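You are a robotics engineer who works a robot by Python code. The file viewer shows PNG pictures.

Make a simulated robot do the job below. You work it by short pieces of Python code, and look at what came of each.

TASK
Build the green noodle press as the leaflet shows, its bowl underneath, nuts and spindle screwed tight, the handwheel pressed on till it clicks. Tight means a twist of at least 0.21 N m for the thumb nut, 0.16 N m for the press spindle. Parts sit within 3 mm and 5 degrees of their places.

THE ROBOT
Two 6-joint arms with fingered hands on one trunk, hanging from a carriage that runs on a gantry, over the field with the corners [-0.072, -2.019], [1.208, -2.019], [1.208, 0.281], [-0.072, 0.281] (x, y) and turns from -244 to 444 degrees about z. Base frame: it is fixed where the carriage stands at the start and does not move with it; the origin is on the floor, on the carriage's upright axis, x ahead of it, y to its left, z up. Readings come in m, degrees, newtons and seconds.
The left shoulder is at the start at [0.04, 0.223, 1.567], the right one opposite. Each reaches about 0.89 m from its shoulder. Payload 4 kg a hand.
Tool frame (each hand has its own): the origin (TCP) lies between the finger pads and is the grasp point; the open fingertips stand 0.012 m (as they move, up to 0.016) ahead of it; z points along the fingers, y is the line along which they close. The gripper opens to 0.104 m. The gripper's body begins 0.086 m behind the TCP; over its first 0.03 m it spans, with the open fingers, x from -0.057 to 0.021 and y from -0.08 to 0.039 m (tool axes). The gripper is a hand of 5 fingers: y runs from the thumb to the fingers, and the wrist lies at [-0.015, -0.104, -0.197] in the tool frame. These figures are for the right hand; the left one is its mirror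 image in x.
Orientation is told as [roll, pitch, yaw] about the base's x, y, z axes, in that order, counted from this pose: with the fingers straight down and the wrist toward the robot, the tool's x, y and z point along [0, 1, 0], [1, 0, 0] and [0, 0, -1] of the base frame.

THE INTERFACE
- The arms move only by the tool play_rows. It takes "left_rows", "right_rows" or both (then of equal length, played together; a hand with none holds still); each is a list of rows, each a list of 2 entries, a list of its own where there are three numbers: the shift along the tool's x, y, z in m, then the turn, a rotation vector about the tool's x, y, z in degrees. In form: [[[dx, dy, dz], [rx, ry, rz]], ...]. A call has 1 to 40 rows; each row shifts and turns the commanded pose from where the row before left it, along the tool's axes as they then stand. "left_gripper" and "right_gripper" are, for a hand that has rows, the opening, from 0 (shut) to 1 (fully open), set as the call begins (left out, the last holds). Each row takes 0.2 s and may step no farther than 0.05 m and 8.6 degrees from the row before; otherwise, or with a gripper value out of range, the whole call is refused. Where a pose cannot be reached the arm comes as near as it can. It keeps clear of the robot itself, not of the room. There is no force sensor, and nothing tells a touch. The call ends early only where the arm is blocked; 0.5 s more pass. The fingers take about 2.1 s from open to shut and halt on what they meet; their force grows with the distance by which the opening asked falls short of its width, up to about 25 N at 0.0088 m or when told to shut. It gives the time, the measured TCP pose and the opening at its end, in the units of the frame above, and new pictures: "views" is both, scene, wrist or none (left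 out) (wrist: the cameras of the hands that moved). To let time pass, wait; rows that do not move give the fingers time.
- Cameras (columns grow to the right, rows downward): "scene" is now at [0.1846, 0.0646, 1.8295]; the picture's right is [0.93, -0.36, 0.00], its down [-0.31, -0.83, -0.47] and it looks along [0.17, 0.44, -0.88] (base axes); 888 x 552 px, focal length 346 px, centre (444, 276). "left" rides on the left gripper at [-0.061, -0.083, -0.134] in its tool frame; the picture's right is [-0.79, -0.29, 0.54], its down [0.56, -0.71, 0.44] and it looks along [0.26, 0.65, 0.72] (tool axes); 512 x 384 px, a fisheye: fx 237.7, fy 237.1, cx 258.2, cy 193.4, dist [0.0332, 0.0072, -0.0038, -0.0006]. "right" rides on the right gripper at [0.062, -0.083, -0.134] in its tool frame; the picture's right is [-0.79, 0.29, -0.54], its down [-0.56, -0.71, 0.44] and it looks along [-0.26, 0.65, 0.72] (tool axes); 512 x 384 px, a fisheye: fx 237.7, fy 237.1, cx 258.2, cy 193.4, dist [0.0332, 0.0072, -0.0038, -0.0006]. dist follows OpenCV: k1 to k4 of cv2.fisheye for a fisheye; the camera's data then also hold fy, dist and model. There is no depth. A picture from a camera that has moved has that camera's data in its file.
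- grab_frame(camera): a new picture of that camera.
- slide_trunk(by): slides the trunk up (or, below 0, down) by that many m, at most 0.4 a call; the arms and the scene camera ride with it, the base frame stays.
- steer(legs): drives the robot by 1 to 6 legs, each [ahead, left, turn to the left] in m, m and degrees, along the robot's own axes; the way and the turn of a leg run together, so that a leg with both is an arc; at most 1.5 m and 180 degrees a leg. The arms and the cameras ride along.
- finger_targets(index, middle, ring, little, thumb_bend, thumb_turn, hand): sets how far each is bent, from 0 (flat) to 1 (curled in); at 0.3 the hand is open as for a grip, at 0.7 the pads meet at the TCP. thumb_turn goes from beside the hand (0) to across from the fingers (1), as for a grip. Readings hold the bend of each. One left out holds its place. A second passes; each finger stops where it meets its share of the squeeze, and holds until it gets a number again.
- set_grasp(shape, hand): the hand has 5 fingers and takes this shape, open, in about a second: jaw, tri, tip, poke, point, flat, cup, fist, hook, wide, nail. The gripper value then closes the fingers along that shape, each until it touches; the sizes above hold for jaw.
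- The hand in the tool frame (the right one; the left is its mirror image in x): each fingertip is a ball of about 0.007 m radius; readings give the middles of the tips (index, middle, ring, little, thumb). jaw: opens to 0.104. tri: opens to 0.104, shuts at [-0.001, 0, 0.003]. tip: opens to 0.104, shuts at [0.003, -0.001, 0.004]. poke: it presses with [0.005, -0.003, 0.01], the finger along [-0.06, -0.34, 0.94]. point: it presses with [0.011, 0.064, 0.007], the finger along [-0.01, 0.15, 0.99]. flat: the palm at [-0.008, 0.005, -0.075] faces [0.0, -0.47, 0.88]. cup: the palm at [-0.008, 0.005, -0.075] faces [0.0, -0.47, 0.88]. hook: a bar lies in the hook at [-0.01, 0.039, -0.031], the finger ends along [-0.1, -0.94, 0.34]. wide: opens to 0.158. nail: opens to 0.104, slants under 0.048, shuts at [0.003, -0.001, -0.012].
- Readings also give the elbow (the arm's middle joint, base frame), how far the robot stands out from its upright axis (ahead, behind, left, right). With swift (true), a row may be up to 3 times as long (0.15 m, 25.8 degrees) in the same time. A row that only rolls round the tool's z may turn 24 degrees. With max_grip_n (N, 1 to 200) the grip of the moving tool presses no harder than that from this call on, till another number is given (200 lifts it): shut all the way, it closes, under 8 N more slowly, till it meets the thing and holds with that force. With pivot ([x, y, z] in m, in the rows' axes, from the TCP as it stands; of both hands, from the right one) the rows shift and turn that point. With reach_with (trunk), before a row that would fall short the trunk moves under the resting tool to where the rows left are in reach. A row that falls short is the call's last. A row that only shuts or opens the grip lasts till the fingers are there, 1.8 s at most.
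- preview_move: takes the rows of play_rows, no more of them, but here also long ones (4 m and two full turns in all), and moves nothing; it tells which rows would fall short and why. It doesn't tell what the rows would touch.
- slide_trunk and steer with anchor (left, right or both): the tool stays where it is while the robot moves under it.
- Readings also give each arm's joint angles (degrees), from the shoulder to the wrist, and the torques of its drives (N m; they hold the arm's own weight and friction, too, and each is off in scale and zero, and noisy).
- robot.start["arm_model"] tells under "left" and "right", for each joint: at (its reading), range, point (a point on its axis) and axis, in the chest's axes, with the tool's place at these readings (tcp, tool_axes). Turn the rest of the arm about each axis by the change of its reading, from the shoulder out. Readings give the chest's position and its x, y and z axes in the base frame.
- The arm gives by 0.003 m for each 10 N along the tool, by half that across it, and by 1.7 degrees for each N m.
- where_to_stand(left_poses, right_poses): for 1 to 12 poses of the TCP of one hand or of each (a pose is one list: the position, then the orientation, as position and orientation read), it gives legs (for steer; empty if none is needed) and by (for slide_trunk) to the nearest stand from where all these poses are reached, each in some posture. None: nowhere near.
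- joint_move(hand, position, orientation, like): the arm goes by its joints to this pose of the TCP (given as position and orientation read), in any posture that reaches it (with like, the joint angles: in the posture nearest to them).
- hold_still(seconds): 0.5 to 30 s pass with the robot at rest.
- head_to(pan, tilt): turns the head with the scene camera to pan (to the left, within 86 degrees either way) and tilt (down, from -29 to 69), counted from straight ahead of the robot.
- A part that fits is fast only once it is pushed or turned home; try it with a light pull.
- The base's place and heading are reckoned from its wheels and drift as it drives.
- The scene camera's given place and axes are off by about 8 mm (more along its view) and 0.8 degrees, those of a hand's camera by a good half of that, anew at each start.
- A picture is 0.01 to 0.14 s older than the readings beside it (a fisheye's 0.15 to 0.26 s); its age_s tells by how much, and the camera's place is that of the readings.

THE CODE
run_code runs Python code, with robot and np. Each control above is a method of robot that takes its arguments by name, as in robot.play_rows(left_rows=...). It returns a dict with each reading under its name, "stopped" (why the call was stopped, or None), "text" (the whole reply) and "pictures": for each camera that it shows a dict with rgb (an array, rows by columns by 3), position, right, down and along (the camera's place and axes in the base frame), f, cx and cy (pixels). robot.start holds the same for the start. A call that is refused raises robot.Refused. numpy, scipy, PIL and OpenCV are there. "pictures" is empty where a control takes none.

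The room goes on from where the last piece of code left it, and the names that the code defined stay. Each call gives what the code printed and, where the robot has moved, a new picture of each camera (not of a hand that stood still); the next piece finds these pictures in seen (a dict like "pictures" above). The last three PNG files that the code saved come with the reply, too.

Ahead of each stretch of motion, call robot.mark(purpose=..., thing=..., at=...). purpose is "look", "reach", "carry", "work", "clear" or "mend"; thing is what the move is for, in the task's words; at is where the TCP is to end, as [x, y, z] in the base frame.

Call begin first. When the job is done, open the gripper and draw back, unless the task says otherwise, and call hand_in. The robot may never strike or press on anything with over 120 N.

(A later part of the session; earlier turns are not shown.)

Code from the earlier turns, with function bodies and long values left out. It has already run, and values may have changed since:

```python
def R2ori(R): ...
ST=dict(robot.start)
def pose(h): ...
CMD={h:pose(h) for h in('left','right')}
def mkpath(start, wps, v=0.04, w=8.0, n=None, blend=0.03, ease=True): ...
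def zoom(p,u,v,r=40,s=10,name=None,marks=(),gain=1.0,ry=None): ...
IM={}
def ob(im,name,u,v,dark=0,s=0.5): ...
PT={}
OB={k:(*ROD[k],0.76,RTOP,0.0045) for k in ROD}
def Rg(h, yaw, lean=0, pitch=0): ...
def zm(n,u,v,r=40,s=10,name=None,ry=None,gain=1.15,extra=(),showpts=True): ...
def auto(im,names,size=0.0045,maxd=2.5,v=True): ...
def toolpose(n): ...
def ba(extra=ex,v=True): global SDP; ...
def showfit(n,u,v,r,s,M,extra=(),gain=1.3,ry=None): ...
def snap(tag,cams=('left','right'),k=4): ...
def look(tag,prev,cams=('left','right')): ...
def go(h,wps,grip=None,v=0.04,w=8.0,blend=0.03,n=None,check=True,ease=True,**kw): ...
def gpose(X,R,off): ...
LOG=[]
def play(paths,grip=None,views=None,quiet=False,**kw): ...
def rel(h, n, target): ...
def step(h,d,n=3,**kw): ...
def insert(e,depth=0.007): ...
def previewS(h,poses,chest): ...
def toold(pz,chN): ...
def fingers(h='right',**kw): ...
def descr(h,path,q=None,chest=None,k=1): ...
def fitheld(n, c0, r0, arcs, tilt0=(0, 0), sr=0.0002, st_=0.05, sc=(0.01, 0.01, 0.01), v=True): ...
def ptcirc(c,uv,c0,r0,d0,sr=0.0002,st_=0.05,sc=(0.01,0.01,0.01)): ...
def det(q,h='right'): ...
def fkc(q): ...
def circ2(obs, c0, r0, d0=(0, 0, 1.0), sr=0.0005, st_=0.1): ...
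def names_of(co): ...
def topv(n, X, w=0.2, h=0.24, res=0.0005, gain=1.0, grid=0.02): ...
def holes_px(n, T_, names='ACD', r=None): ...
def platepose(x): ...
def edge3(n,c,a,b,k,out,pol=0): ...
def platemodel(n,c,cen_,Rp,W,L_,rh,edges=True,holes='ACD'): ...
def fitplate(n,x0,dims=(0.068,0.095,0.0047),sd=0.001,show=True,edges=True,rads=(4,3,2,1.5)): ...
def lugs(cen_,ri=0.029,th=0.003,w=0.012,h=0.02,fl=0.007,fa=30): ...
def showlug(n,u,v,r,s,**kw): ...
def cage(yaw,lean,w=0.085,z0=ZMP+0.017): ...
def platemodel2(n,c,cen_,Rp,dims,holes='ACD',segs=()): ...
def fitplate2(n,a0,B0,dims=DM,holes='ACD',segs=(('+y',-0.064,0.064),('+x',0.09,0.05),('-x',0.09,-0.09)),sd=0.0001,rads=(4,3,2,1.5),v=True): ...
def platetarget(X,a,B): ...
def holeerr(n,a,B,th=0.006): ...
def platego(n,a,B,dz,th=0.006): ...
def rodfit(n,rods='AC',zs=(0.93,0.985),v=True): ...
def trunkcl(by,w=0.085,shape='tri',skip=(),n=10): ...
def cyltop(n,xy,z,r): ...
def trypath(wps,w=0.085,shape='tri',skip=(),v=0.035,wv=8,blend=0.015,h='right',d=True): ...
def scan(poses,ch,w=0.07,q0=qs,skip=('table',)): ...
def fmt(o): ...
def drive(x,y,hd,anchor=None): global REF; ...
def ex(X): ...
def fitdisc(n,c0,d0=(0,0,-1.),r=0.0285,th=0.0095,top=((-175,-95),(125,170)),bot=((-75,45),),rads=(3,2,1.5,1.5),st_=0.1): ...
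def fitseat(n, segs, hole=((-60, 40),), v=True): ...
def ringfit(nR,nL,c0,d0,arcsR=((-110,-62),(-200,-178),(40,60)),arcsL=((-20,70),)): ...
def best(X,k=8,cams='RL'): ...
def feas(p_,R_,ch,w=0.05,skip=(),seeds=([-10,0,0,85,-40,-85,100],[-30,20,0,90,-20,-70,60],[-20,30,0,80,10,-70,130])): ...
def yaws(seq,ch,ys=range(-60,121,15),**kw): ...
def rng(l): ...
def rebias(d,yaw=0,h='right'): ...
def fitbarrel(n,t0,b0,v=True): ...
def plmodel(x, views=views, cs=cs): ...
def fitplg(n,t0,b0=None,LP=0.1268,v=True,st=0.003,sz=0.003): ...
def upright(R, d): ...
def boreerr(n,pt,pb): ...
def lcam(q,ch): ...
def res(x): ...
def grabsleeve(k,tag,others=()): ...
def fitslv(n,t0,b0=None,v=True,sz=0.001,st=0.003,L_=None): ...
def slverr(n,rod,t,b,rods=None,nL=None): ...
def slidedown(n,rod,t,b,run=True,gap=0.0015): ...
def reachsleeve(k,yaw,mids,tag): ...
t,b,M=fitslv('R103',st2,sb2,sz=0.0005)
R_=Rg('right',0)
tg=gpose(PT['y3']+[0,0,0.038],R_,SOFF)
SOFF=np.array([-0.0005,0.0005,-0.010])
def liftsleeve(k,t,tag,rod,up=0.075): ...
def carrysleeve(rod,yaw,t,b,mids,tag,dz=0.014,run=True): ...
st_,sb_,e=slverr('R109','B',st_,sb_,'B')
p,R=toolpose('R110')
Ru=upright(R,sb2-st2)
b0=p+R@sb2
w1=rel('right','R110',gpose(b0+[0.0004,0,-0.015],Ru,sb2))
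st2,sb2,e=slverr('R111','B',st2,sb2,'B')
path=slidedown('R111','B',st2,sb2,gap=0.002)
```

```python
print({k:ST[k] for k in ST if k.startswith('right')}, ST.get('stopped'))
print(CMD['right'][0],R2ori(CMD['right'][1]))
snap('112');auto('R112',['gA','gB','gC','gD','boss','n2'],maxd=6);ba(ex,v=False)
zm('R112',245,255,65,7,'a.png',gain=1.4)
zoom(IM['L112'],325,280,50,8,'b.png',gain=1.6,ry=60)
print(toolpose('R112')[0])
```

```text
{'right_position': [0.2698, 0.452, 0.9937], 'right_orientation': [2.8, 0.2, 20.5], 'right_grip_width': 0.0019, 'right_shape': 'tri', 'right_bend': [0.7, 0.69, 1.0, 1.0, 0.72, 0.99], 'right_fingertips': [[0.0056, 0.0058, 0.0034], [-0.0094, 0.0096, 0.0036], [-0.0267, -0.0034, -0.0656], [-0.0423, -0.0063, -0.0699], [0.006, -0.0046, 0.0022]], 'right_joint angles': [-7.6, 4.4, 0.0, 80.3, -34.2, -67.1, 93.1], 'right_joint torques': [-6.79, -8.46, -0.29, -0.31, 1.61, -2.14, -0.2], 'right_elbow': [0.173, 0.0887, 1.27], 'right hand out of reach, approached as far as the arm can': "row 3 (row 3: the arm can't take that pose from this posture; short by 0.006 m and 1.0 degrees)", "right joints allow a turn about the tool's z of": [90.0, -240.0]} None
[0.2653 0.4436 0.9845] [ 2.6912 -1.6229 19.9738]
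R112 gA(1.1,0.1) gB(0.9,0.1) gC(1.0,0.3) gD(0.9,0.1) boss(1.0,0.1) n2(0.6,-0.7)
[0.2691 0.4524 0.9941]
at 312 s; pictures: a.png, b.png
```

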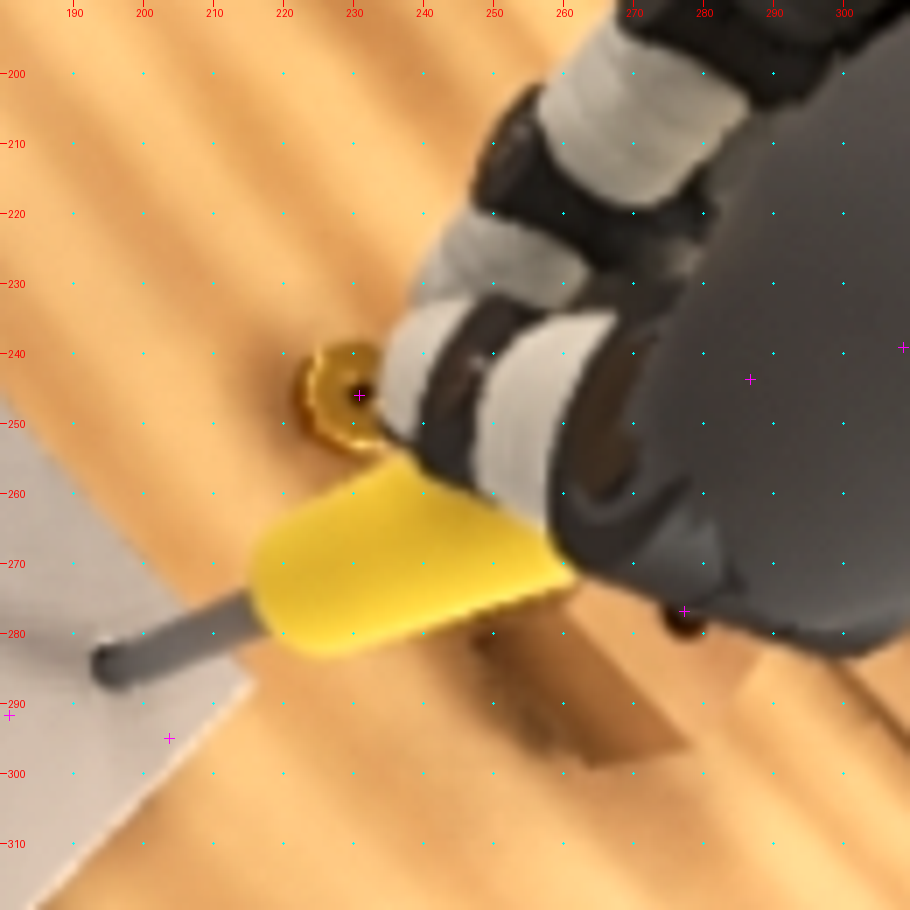

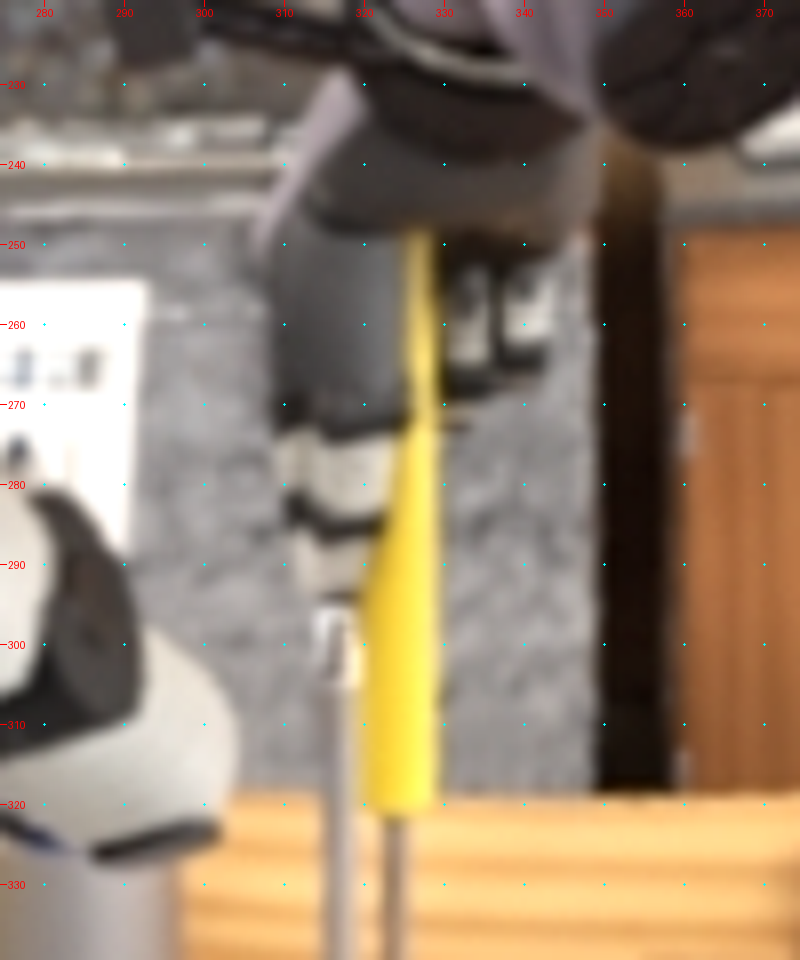

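```python
robot.mark(purpose='mend',thing='yellow sleeve',at=[0.268,0.449,1.03])
p,R=CMD['right']
try:
    play({'right':[(p+[0.001,0.002,0.010],R),(p+[0.002,0.004,0.024],R),(p+[0.002,0.004,0.038],R),(p+[0.002,0.004,0.044],R)]},{'right':0.45},max_grip_n=200)
except RuntimeError as e: print(e)
print({k:ST[k] for k in ST if k.startswith('right')})
snap('113');auto('R113',['gA','gB','gC','gD','boss','n2'],maxd=6);ba(ex,v=False)
zm('R113',225,255,65,7,'a.png',gain=1.4)
zoom(IM['L113'],315,300,70,6,'b.png',gain=1.6,ry=80)
```

```text
right [0.2681 0.4461 1.0285] [2.4, -1.2, 19.9] err mm [ 0.8 -1.5  0. ] deg 0.52 w 0.0474 q [-9.4, 4.1, 0.0, 88.5, -34.9, -73.1, 90.2]
{'right_position': [0.2681, 0.4461, 1.0285], 'right_orientation': [2.4, -1.2, 19.9], 'right_grip_width': 0.0474, 'right_shape': 'tri', 'right_bend': [0.52, 0.52, 0.95, 0.96, 0.52, 1.0], 'right_fingertips': [[0.008, 0.03, 0.0045], [-0.0099, 0.0306, 0.0044], [-0.0255, -0.0071, -0.0546], [-0.0421, -0.0096, -0.0618], [-0.0004, -0.0306, 0.0029]], 'right_joint angles': [-9.4, 4.1, 0.0, 88.5, -34.9, -73.1, 90.2], 'right_joint torques': [5.78, 2.77, -0.7, 6.82, -1.52, 0.24, 0.24], 'right_elbow': [0.1746, 0.0775, 1.2719], 'right hand out of reach, approached as far as the arm can': "row 3 (row 3: the arm can't take that pose from this posture; short by 0.006 m and 1.0 degrees)", "right joints allow a turn about the tool's z of": [90.0, -230.0]}
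R113 gA(0.2,0.5) gB(0.1,0.4) gC(0.2,0.5) gD(0.2,0.5) boss(0.3,0.4) n2(0.3,0.5)
at 313 s; pictures: scene, right, left, a.png, b.png
```

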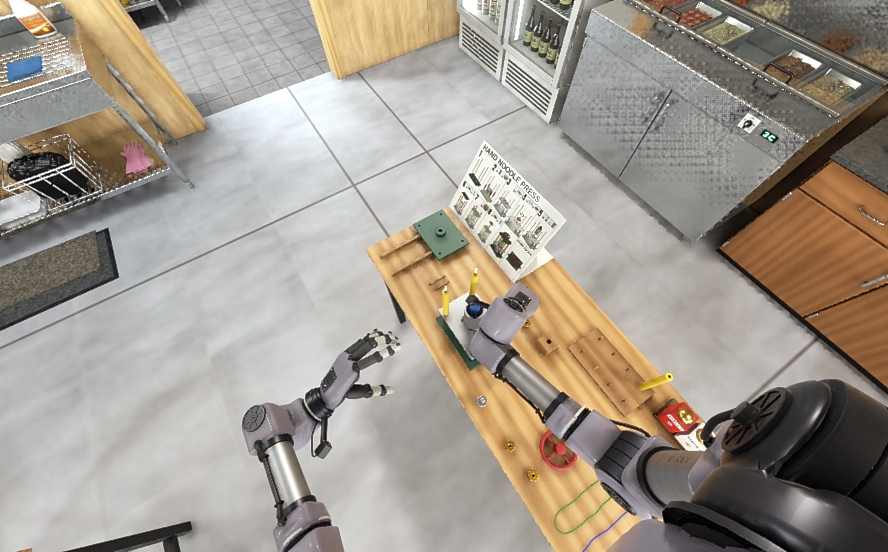

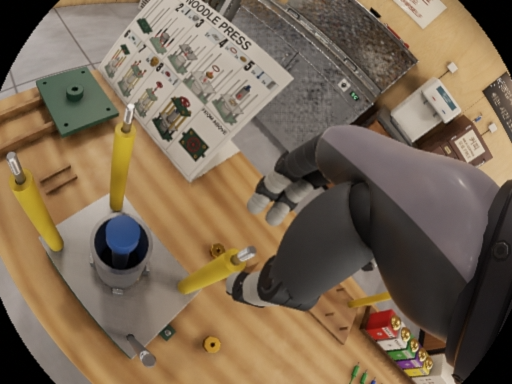

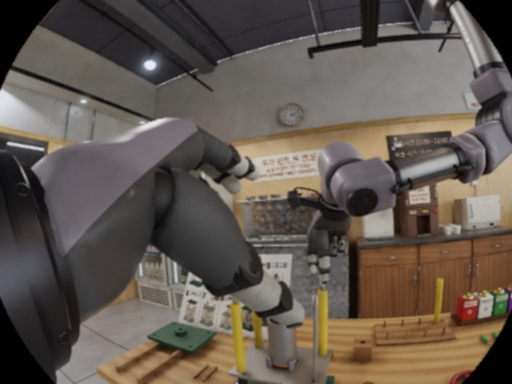

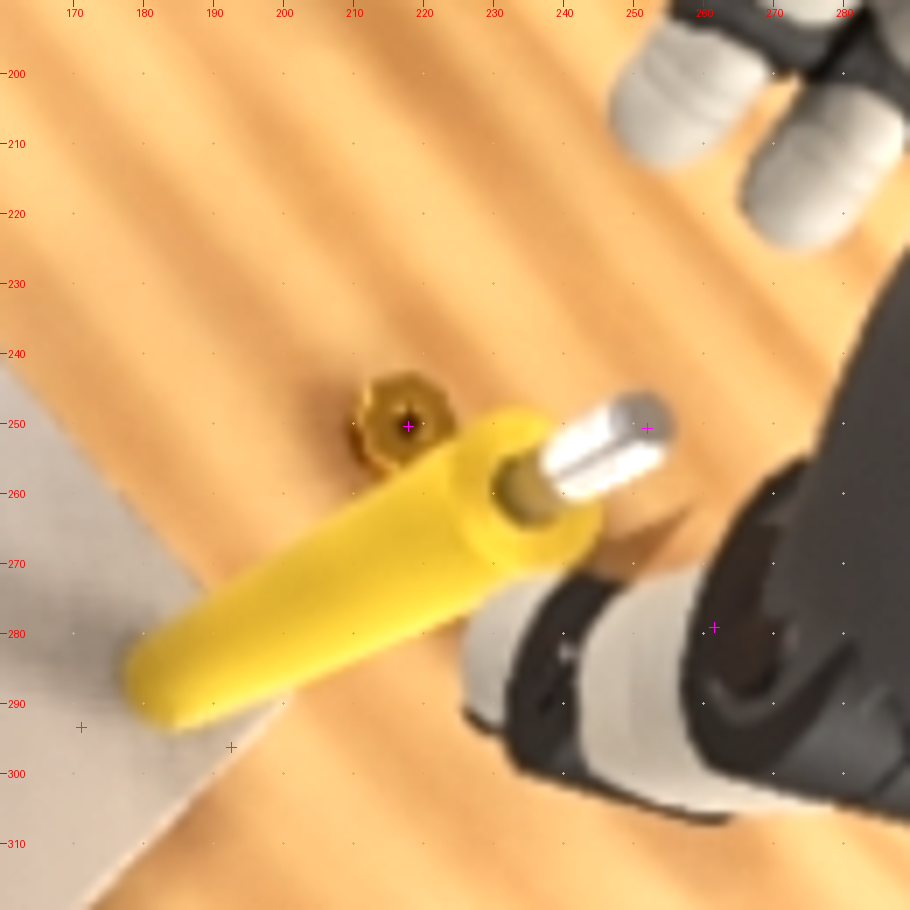

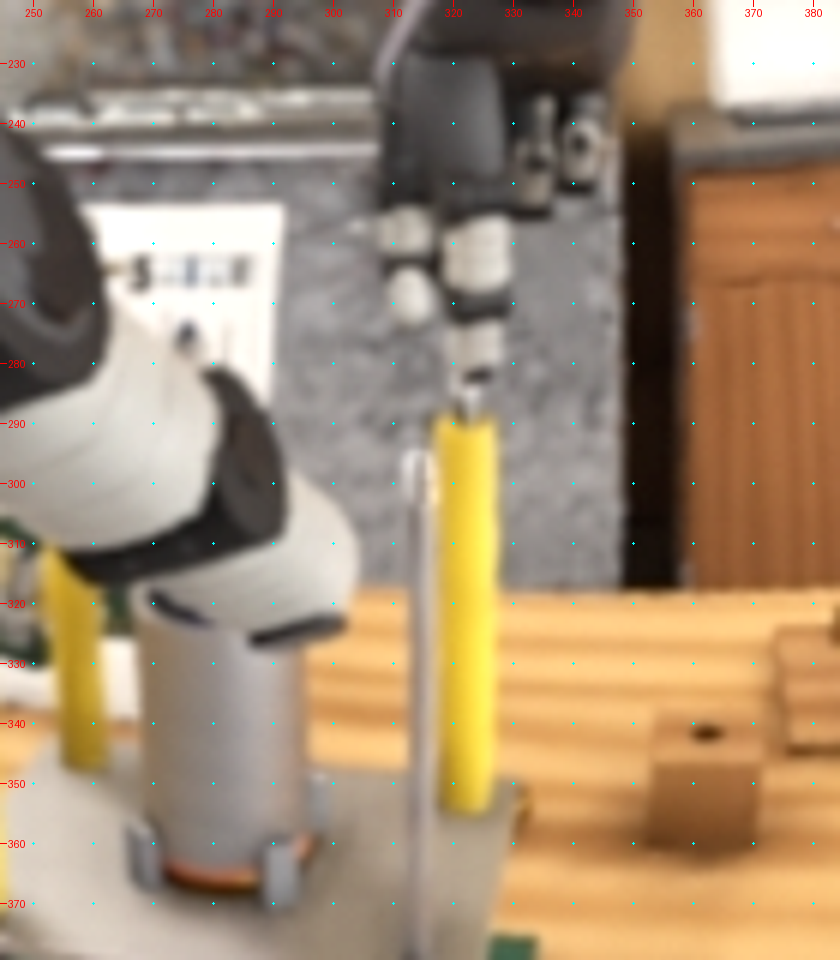

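```python
OB['yB']=(*PT['tB'][:2],0.83,0.993,0.0105)
ST.pop('right hand out of reach, approached as far as the arm can',None)
SOFF=np.array([-0.001,0.001,-0.010])
p,R=CMD['right']
reachsleeve('y4',-5,[(p+[0,0,0.045],R),(np.array([0.44,0.30,1.04]),Rg('right',10))],'114')
n='R114';auto(n,['y4'],maxd=4);ba(ex,v=False);print(toolpose(n)[0],pose('right')[0],CMD['right'][0])
zm(n,235,255,60,7,'a.png')
```

```text
chk right n 15 err 0.0000 margin 12 step 9 clear 0.023 y4 row 14 end [-47.  31.   0.  67. -15. -38. 138.]  | every row is in reach
26:B 44:B 50:B 79:B 117:B 156:yB 180:B 192:y4 154:y4 114:y4 79:y4 56:y4 35:y4 25:y4 23:y4
right [0.5548 0.0835 0.936 ] [-0.1, 0.3, -4.9] err mm [-1.  -3.8  2. ] deg 0.33 w 0.0438 q [-48.1, 31.0, 0.0, 67.7, -14.9, -38.6, 138.1]
R114 y4(-1.2,-2.3)
[0.5539 0.0824 0.9367] [0.5548 0.0835 0.936 ] [0.5558 0.0873 0.934 ]
at 317 s; pictures: scene, right, a.png
```

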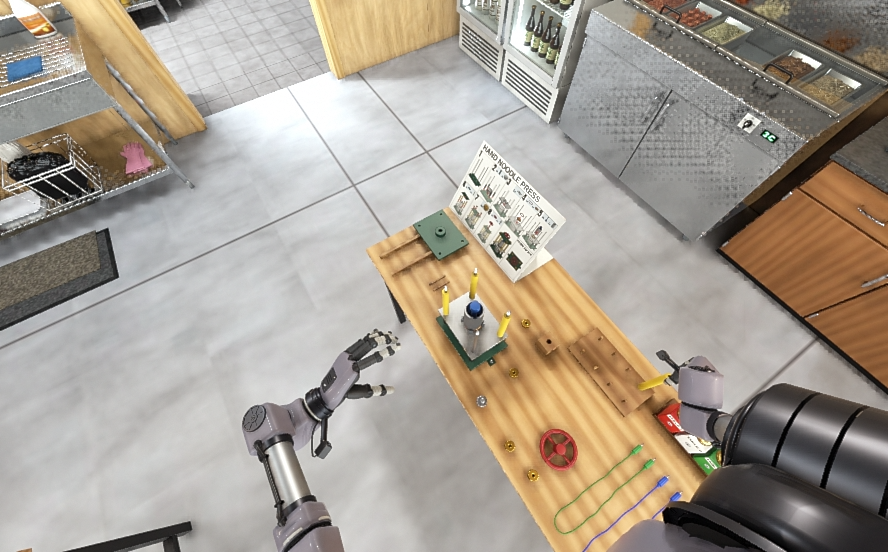

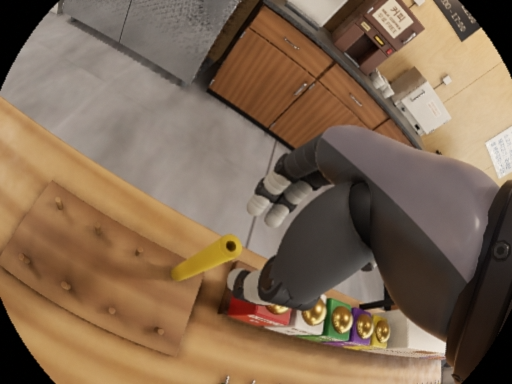

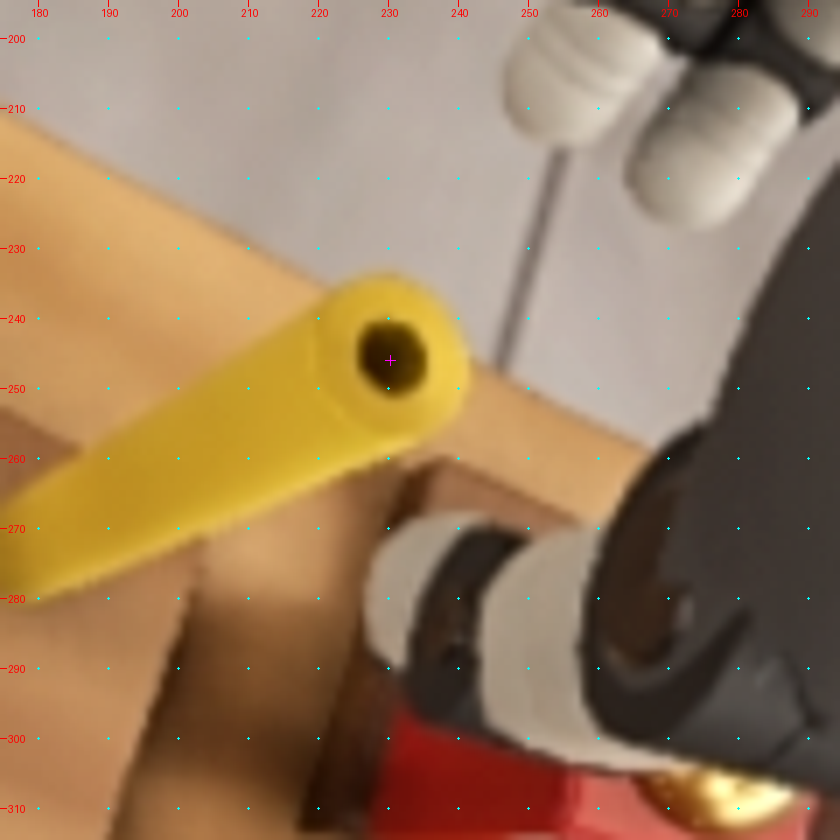

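```python
R_=Rg('right',-5);tg=rel('right','R114',gpose(PT['y4']+[0.0012,-0.0018,-0.001],R_,SOFF))
go('right',[(tg[0]+[0,0,0.022],tg[1]),tg],v=0.016,blend=0.006)
snap('114a',cams=('right',));st_,sb_,M=fitslv('R114a',SOFF.copy());print(st_,sb_);showfit('R114a',225,255,55,7,M).save('b.png')
```

```text
right [0.5575 0.0885 0.8936] [-0.2, 0.3, -5.3] err mm [-1.6 -2.   1.3] deg 0.70 w 0.0438 q [-37.6, 27.3, 0.0, 51.7, -19.9, -31.5, 137.5]
fit mm [-2.72  0.96 -9.06 -1.65  1.12 10.09] sd [0.43 0.56 0.82 0.32 0.42 0.1 ] rms 0.47
[-0.0027  0.001  -0.0091] [-0.0017  0.0011  0.1459]
at 318 s; pictures: scene, right, b.png
```

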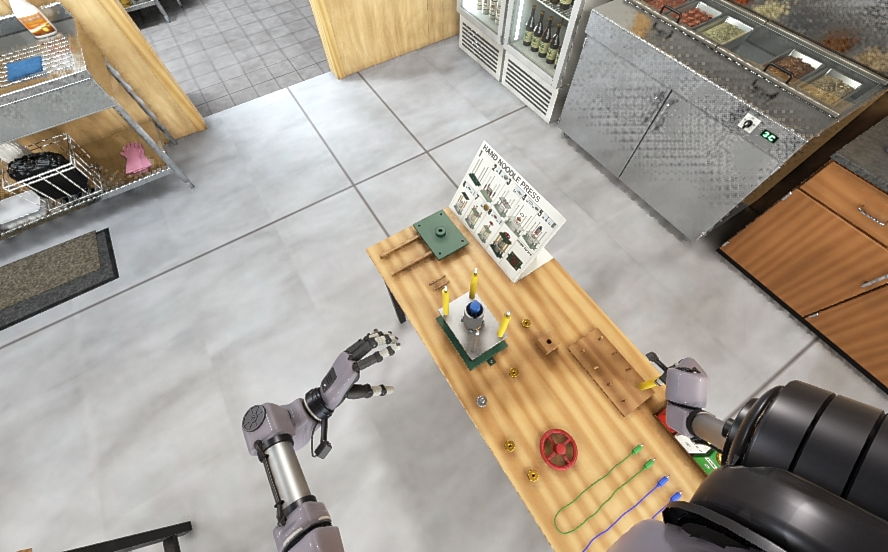

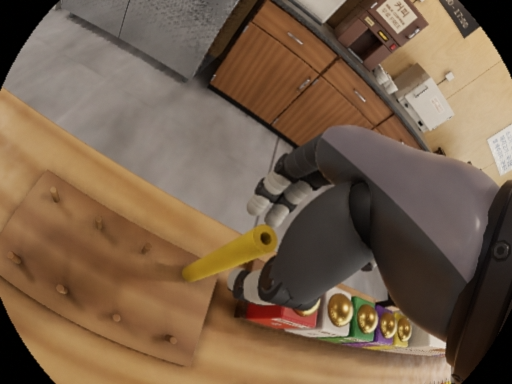

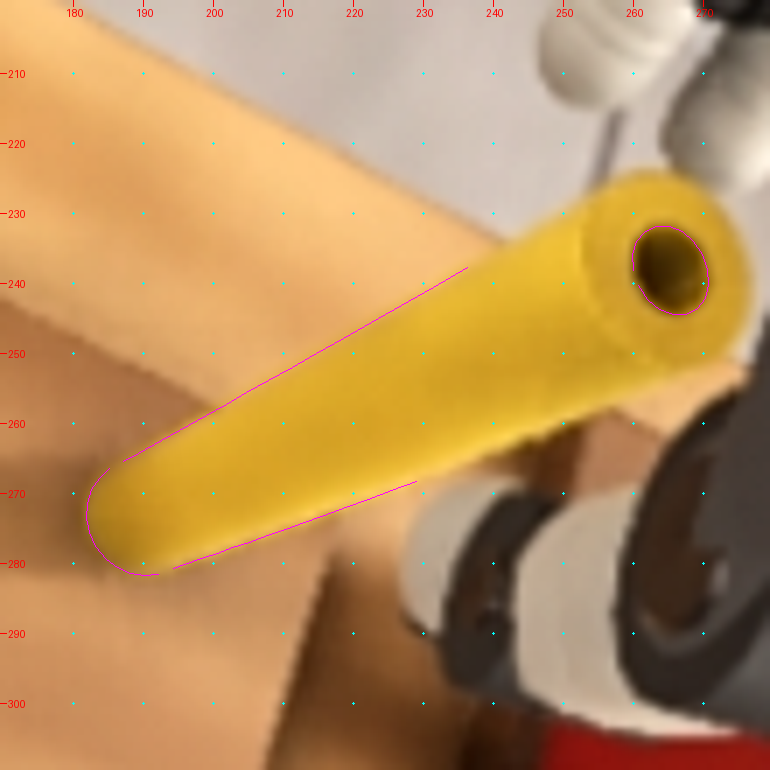

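```python
st_,sb_=liftsleeve('y4',st_,'115','A',up=0.055)
for yaw,mids in [(80,[(np.array([0.49,0.29,1.05]),Rg('right',5)),(np.array([0.38,0.42,1.185]),Rg('right',25)),(np.array([0.27,0.46,1.205]),Rg('right',55))]),
                 (72,[(np.array([0.49,0.29,1.05]),Rg('right',5)),(np.array([0.38,0.43,1.185]),Rg('right',25)),(np.array([0.27,0.47,1.205]),Rg('right',50))]),
                 (90,[(np.array([0.49,0.29,1.05]),Rg('right',8)),(np.array([0.38,0.43,1.185]),Rg('right',30)),(np.array([0.27,0.47,1.205]),Rg('right',62))])]:
    try: carrysleeve('A',yaw,st_,sb_,mids,'116',run=False,dz=0.012)
    except AssertionError: print('no')
```

```text
w 0.0134 tips [[0.0074, 0.0129, 0.0035], [-0.0104, 0.0126, 0.0036], [-0.0259, -0.0074, -0.0573], [-0.0425, -0.0089, -0.0637], [0.0003, -0.0148, 0.0025]] bend [0.65, 0.67, 0.96, 0.97, 0.64, 1.0] t 320.1
right [0.5595 0.0877 0.9472] [-0.3, 0.1, -5.4] err mm [ 0.6 -1.1 -0.1] deg 0.65 w 0.0114 q [-49.8, 32.9, 0.0, 70.6, -12.4, -40.3, 138.0]
[[0.0074, 0.0129, 0.0035], [-0.0104, 0.0107, 0.0045], [-0.0269, -0.005, -0.0643], [-0.0433, -0.0083, -0.0701], [0.0003, -0.0148, 0.0025]] 0.0114
fit mm [-1.54  1.63 -9.13 -0.79  0.03 10.18] sd [0.25 0.33 0.47 0.26 0.34 0.09] rms 0.47
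[-0.0015  0.0016 -0.0091] [-0.0008  0.      0.1459]
chk right n 22 err 0.0001 margin 15 step 11 clear 0.136 bell0 row 0 end [-16.  -2.   0. 127. -14. -75.  17.] held 0.013 A row 21 | every row is in reach
135:bell0 163:bell0 184:y3 202:y2 221:y2 218:B 212:B 212:B 195:B 182:B 178:B 181:B 174:B 171:B 172:B 175:B 171:B 167:B 165:A 153:A 149:A 148:A
fine 0.012892736182612673 step 3.5507406265715176
chk right n 21 err 0.0001 margin 16 step 12 clear 0.136 bell0 row 0 end [-15.  -6.   0. 126. -21. -76.  23.] held 0.013 A row 20 | every row is in reach
135:bell0 163:bell0 185:y3 203:y2 222:y2 218:B 212:B 211:B 193:B 180:B 176:B 179:B 173:B 170:B 174:B 173:B 168:B 164:A 153:A 149:A 148:A
fine 0.012892736182612673 step 3.4822818892441347
chk right n 22 err 0.0001 margin 15 step 11 clear 0.136 bell0 row 0 end [-17.   4.   0. 129.  -4. -75.  11.] held 0.013 A row 21 | every row is in reach
136:bell0 165:bell0 186:y3 205:y2 225:y1 217:B 213:B 207:B 189:B 179:B 177:B 179:B 173:B 171:B 173:B 175:B 171:B 169:B 166:A 153:A 149:A 148:A
fine 0.012892736182612673 step 3.53200088558264
at 322 s; pictures: scene, right, b.png
```

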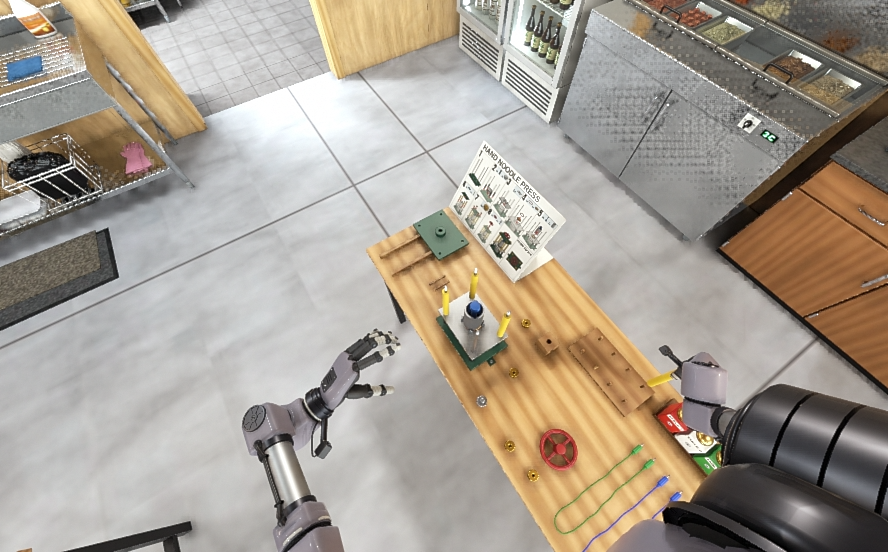

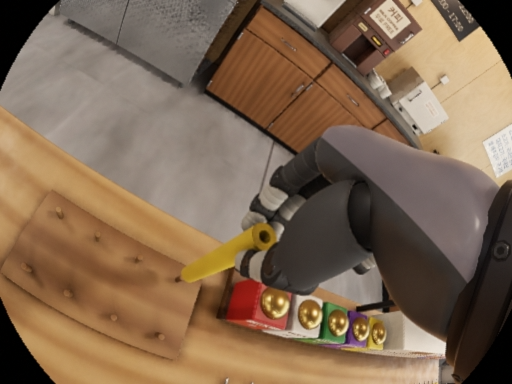

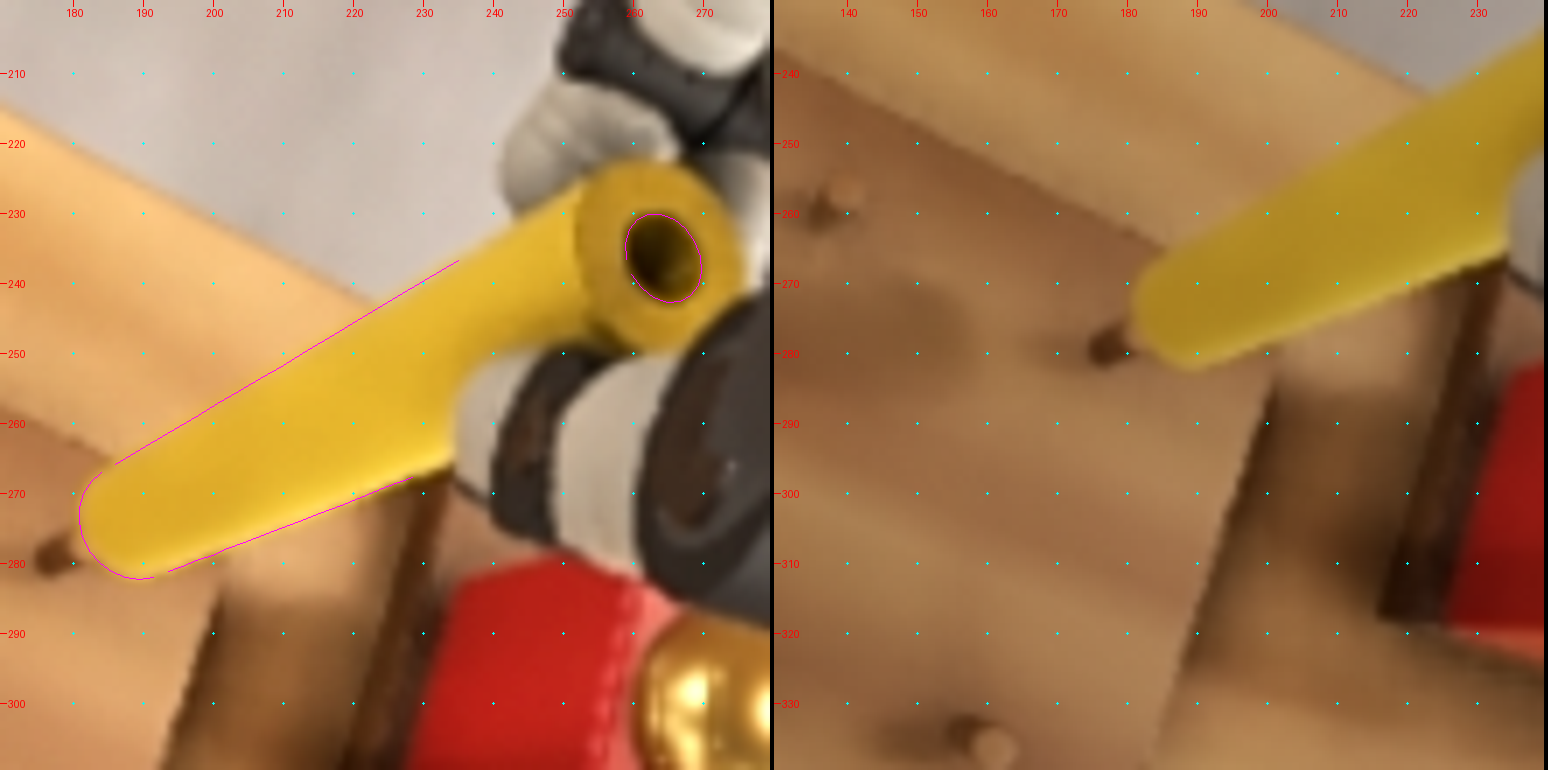

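```python
carrysleeve('A',80,st_,sb_,[(np.array([0.49,0.29,1.05]),Rg('right',5)),(np.array([0.38,0.42,1.185]),Rg('right',25)),(np.array([0.27,0.455,1.205]),Rg('right',55))],'116',dz=0.012)
zm('R116',220,250,110,4.2,'b.png',ry=94)
zoom(IM['L116'],315,290,24,14,'a.png')
```

```text
chk right n 22 err 0.0001 margin 15 step 11 clear 0.136 bell0 row 0 end [-16.  -2.   0. 127. -14. -75.  17.] held 0.013 A row 21 | every row is in reach
135:bell0 163:bell0 184:y3 202:y2 221:y2 218:B 212:B 212:B 195:B 182:B 178:B 181:B 175:B 171:B 172:B 175:B 171:B 167:B 165:A 152:A 149:A 148:A
fine 0.012892736182612673 step 3.5891816718079426
right [0.1686 0.44   1.1776] [0.0, -0.2, 79.7] err mm [2.6 0.5 0.2] deg 0.57 w 0.0115 q [-15.7, -1.3, 0.0, 127.5, -13.1, -76.4, 18.2]
R116 gA(-0.2,0.8) gB MISS gC(-0.3,0.6) gD(-0.4,0.2) boss(-0.2,0.6)
at 326 s; pictures: scene, right, b.png, a.png
```

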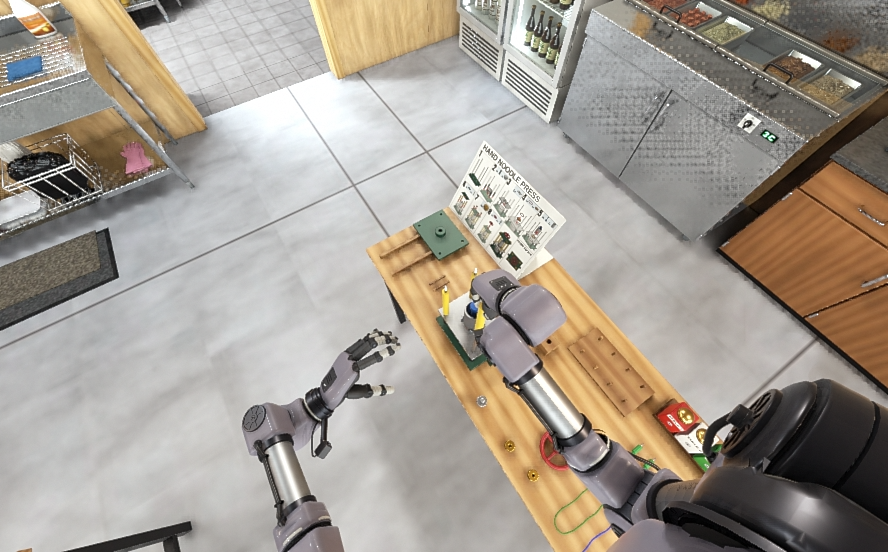

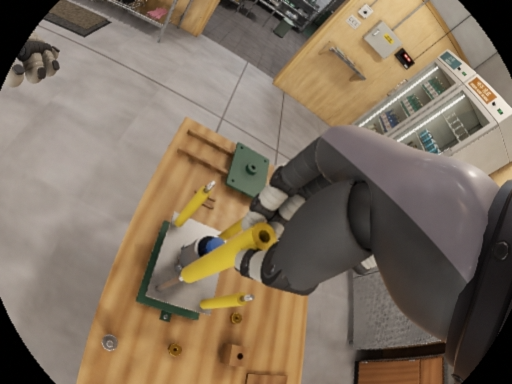

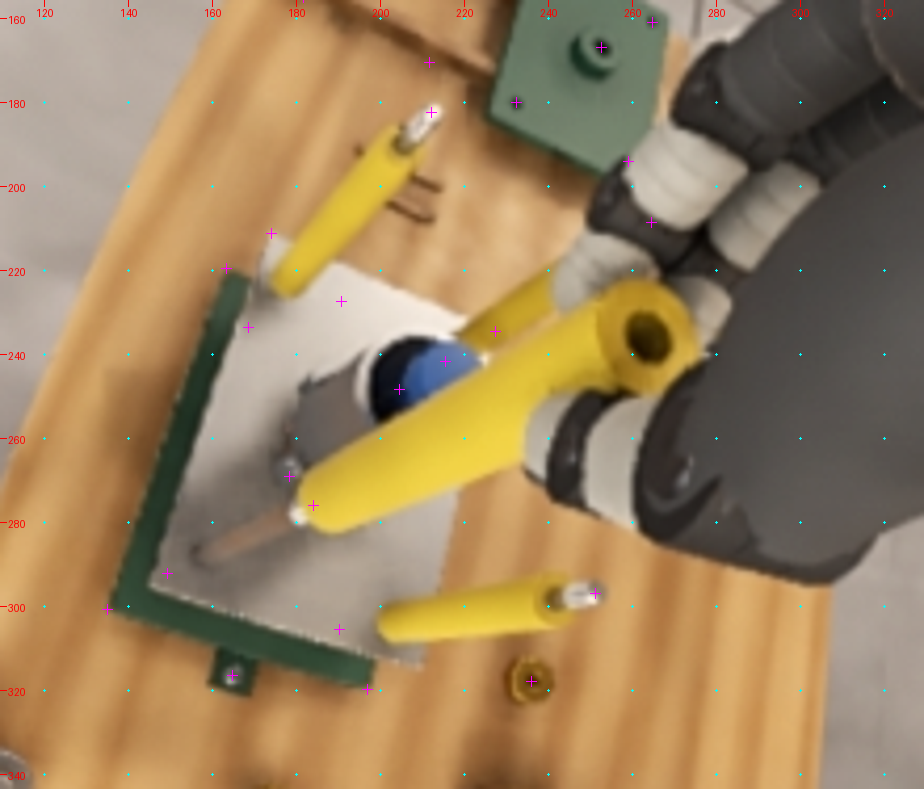

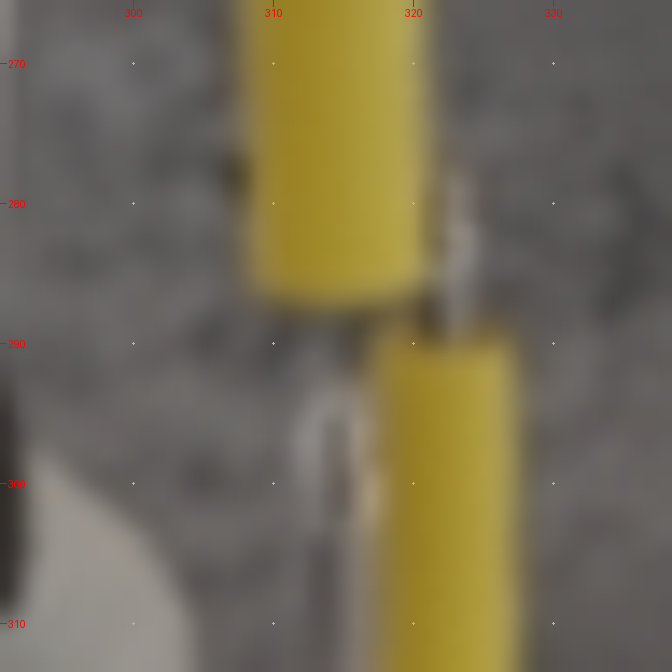

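```python
auto('R116',['n1','n2','blk'],maxd=2.5)
ob('R116','tB',251.4,297.3,s=0.5);ob('R116','tC',212.3,182.5,s=0.5);ob('R116','sR',164.7,316.5,s=0.5)
ba(ex,v=False)
st_,sb_,e=slverr('R116','A',st_,sb_,'A')
```

```text
R116 n1(0.2,-0.0) n2(0.2,-0.1) blk(0.5,0.1)
fit mm [-1.2   1.76 -9.1  -0.57 -0.14 10.2 ] sd [0.25 0.33 0.47 0.2  0.26 0.08] rms 0.6
fit mm [-0.13 -0.17  4.05] sd [1.44 1.35 0.17] rms 0.19
t,b [-0.0012  0.0018 -0.0091] [-0.0006 -0.0001  0.1459] bottom-tip [ 1.18  1.08 13.09] minus rod off [1.3  1.24] tilt [0.31 0.39]
at 326 s; pictures: a.png
```

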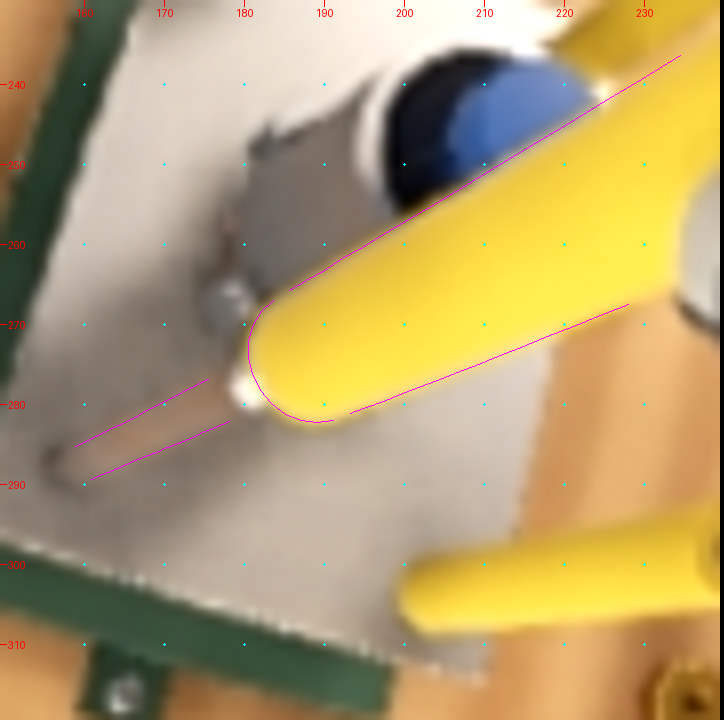

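```python
step('right',[-0.0008,-0.0009,-0.009],n=2)
look('117','116',cams=('right',));snap('117',cams=('left',))
st_,sb_,e=slverr('R117','A',st_,sb_,'A')
zoom(IM['L117'],315,295,24,14,'b.png')
```

```text
right [0.1671 0.4394 1.1694] [0.0, -0.2, 79.7] err mm [1.9 0.8 1. ] deg 0.57 w 0.0105 q [-16.3, -1.7, 0.0, 126.3, -13.4, -74.6, 18.4]
fit mm [-1.14  1.79 -9.1  -0.76 -0.4  10.19] sd [0.25 0.33 0.47 0.18 0.23 0.08] rms 0.37
fit mm [-0.14 -0.2   4.06] sd [1.42 1.34 0.16] rms 0.23
t,b [-0.0011  0.0018 -0.0091] [-0.0008 -0.0004  0.1459] bottom-tip [-0.72 -1.82  4.94] minus rod off [-0.58 -1.62] tilt [0.31 0.57]
at 327 s; pictures: scene, right, a.png, b.png
```

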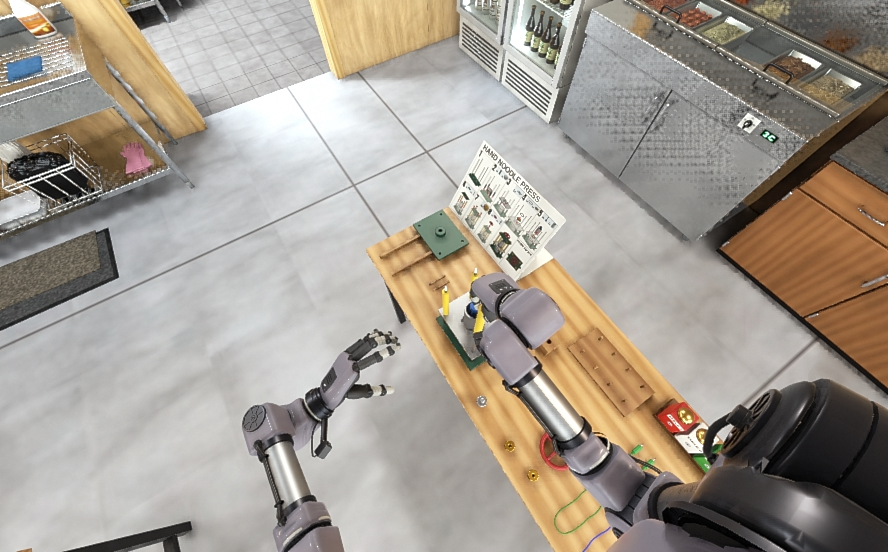

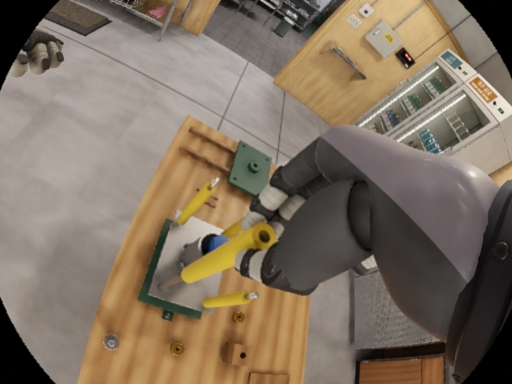

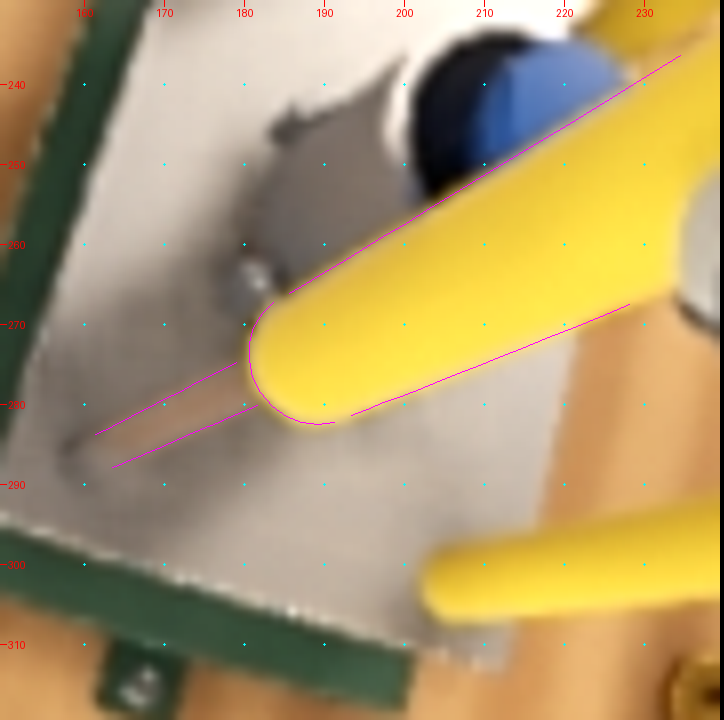

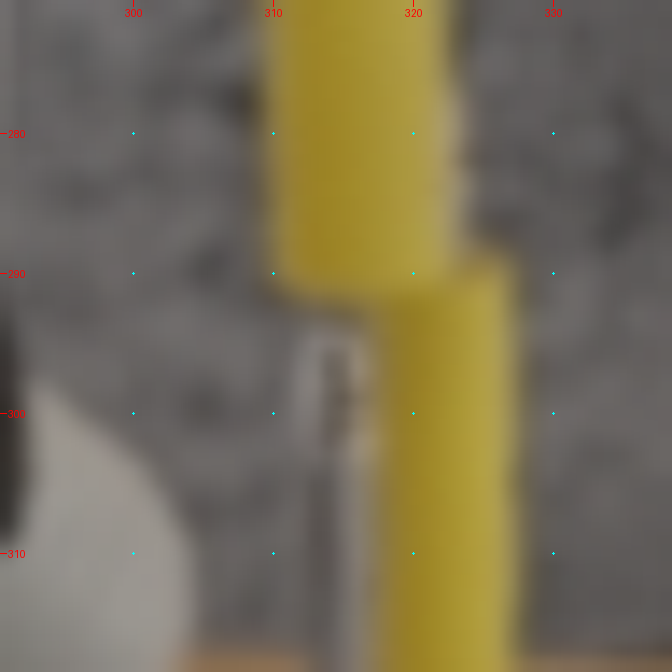

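```python
p,R=CMD['right'];l=np.array([0.0005,0.0021,0])
play({'right':[(p+l-[0,0,d],R) for d in(0.003,0.004,0.007,0.010)]})
look('118','117',cams=('right',));snap('118',cams=('left',))
st2,sb2,e=slverr('R118','A',st_,sb_,'A');print(ST['right_fingertips'],LOG[-2]['tq'],LOG[-1]['tq'])
zoom(IM['L118'],315,295,24,14,'b.png')
```

```text
right [0.1651 0.4413 1.1636] [0.1, -0.4, 79.7] err mm [-0.6  0.6  5.2] deg 0.52 w 0.0117 q [-16.4, -1.7, 0.0, 124.9, -13.6, -72.9, 18.8]
fit mm [-2.02  2.51 -9.18 -1.05 -1.85 10.27] sd [0.25 0.33 0.47 0.18 0.23 0.08] rms 0.45
fit mm [-0.38 -0.08  4.08] sd [1.43 1.32 0.16] rms 0.38
t,b [-0.002   0.0025 -0.0092] [-0.001  -0.0019  0.1458] bottom-tip [-0.8  -0.29 -1.69] minus rod off [-0.42 -0.21] tilt [0.66 1.11]
[[0.0062, 0.0119, 0.0034], [-0.0097, 0.0111, 0.0034], [-0.0273, -0.005, -0.0656], [-0.0431, -0.0069, -0.0707], [-0.0008, -0.0145, 0.0028]] [ 3.9   0.51  0.01  8.25 -1.02  0.94  0.37] [ 1.47 -0.09  0.32  5.23 -0.61  0.08  0.36]
at 328 s; pictures: scene, right, a.png, b.png
```

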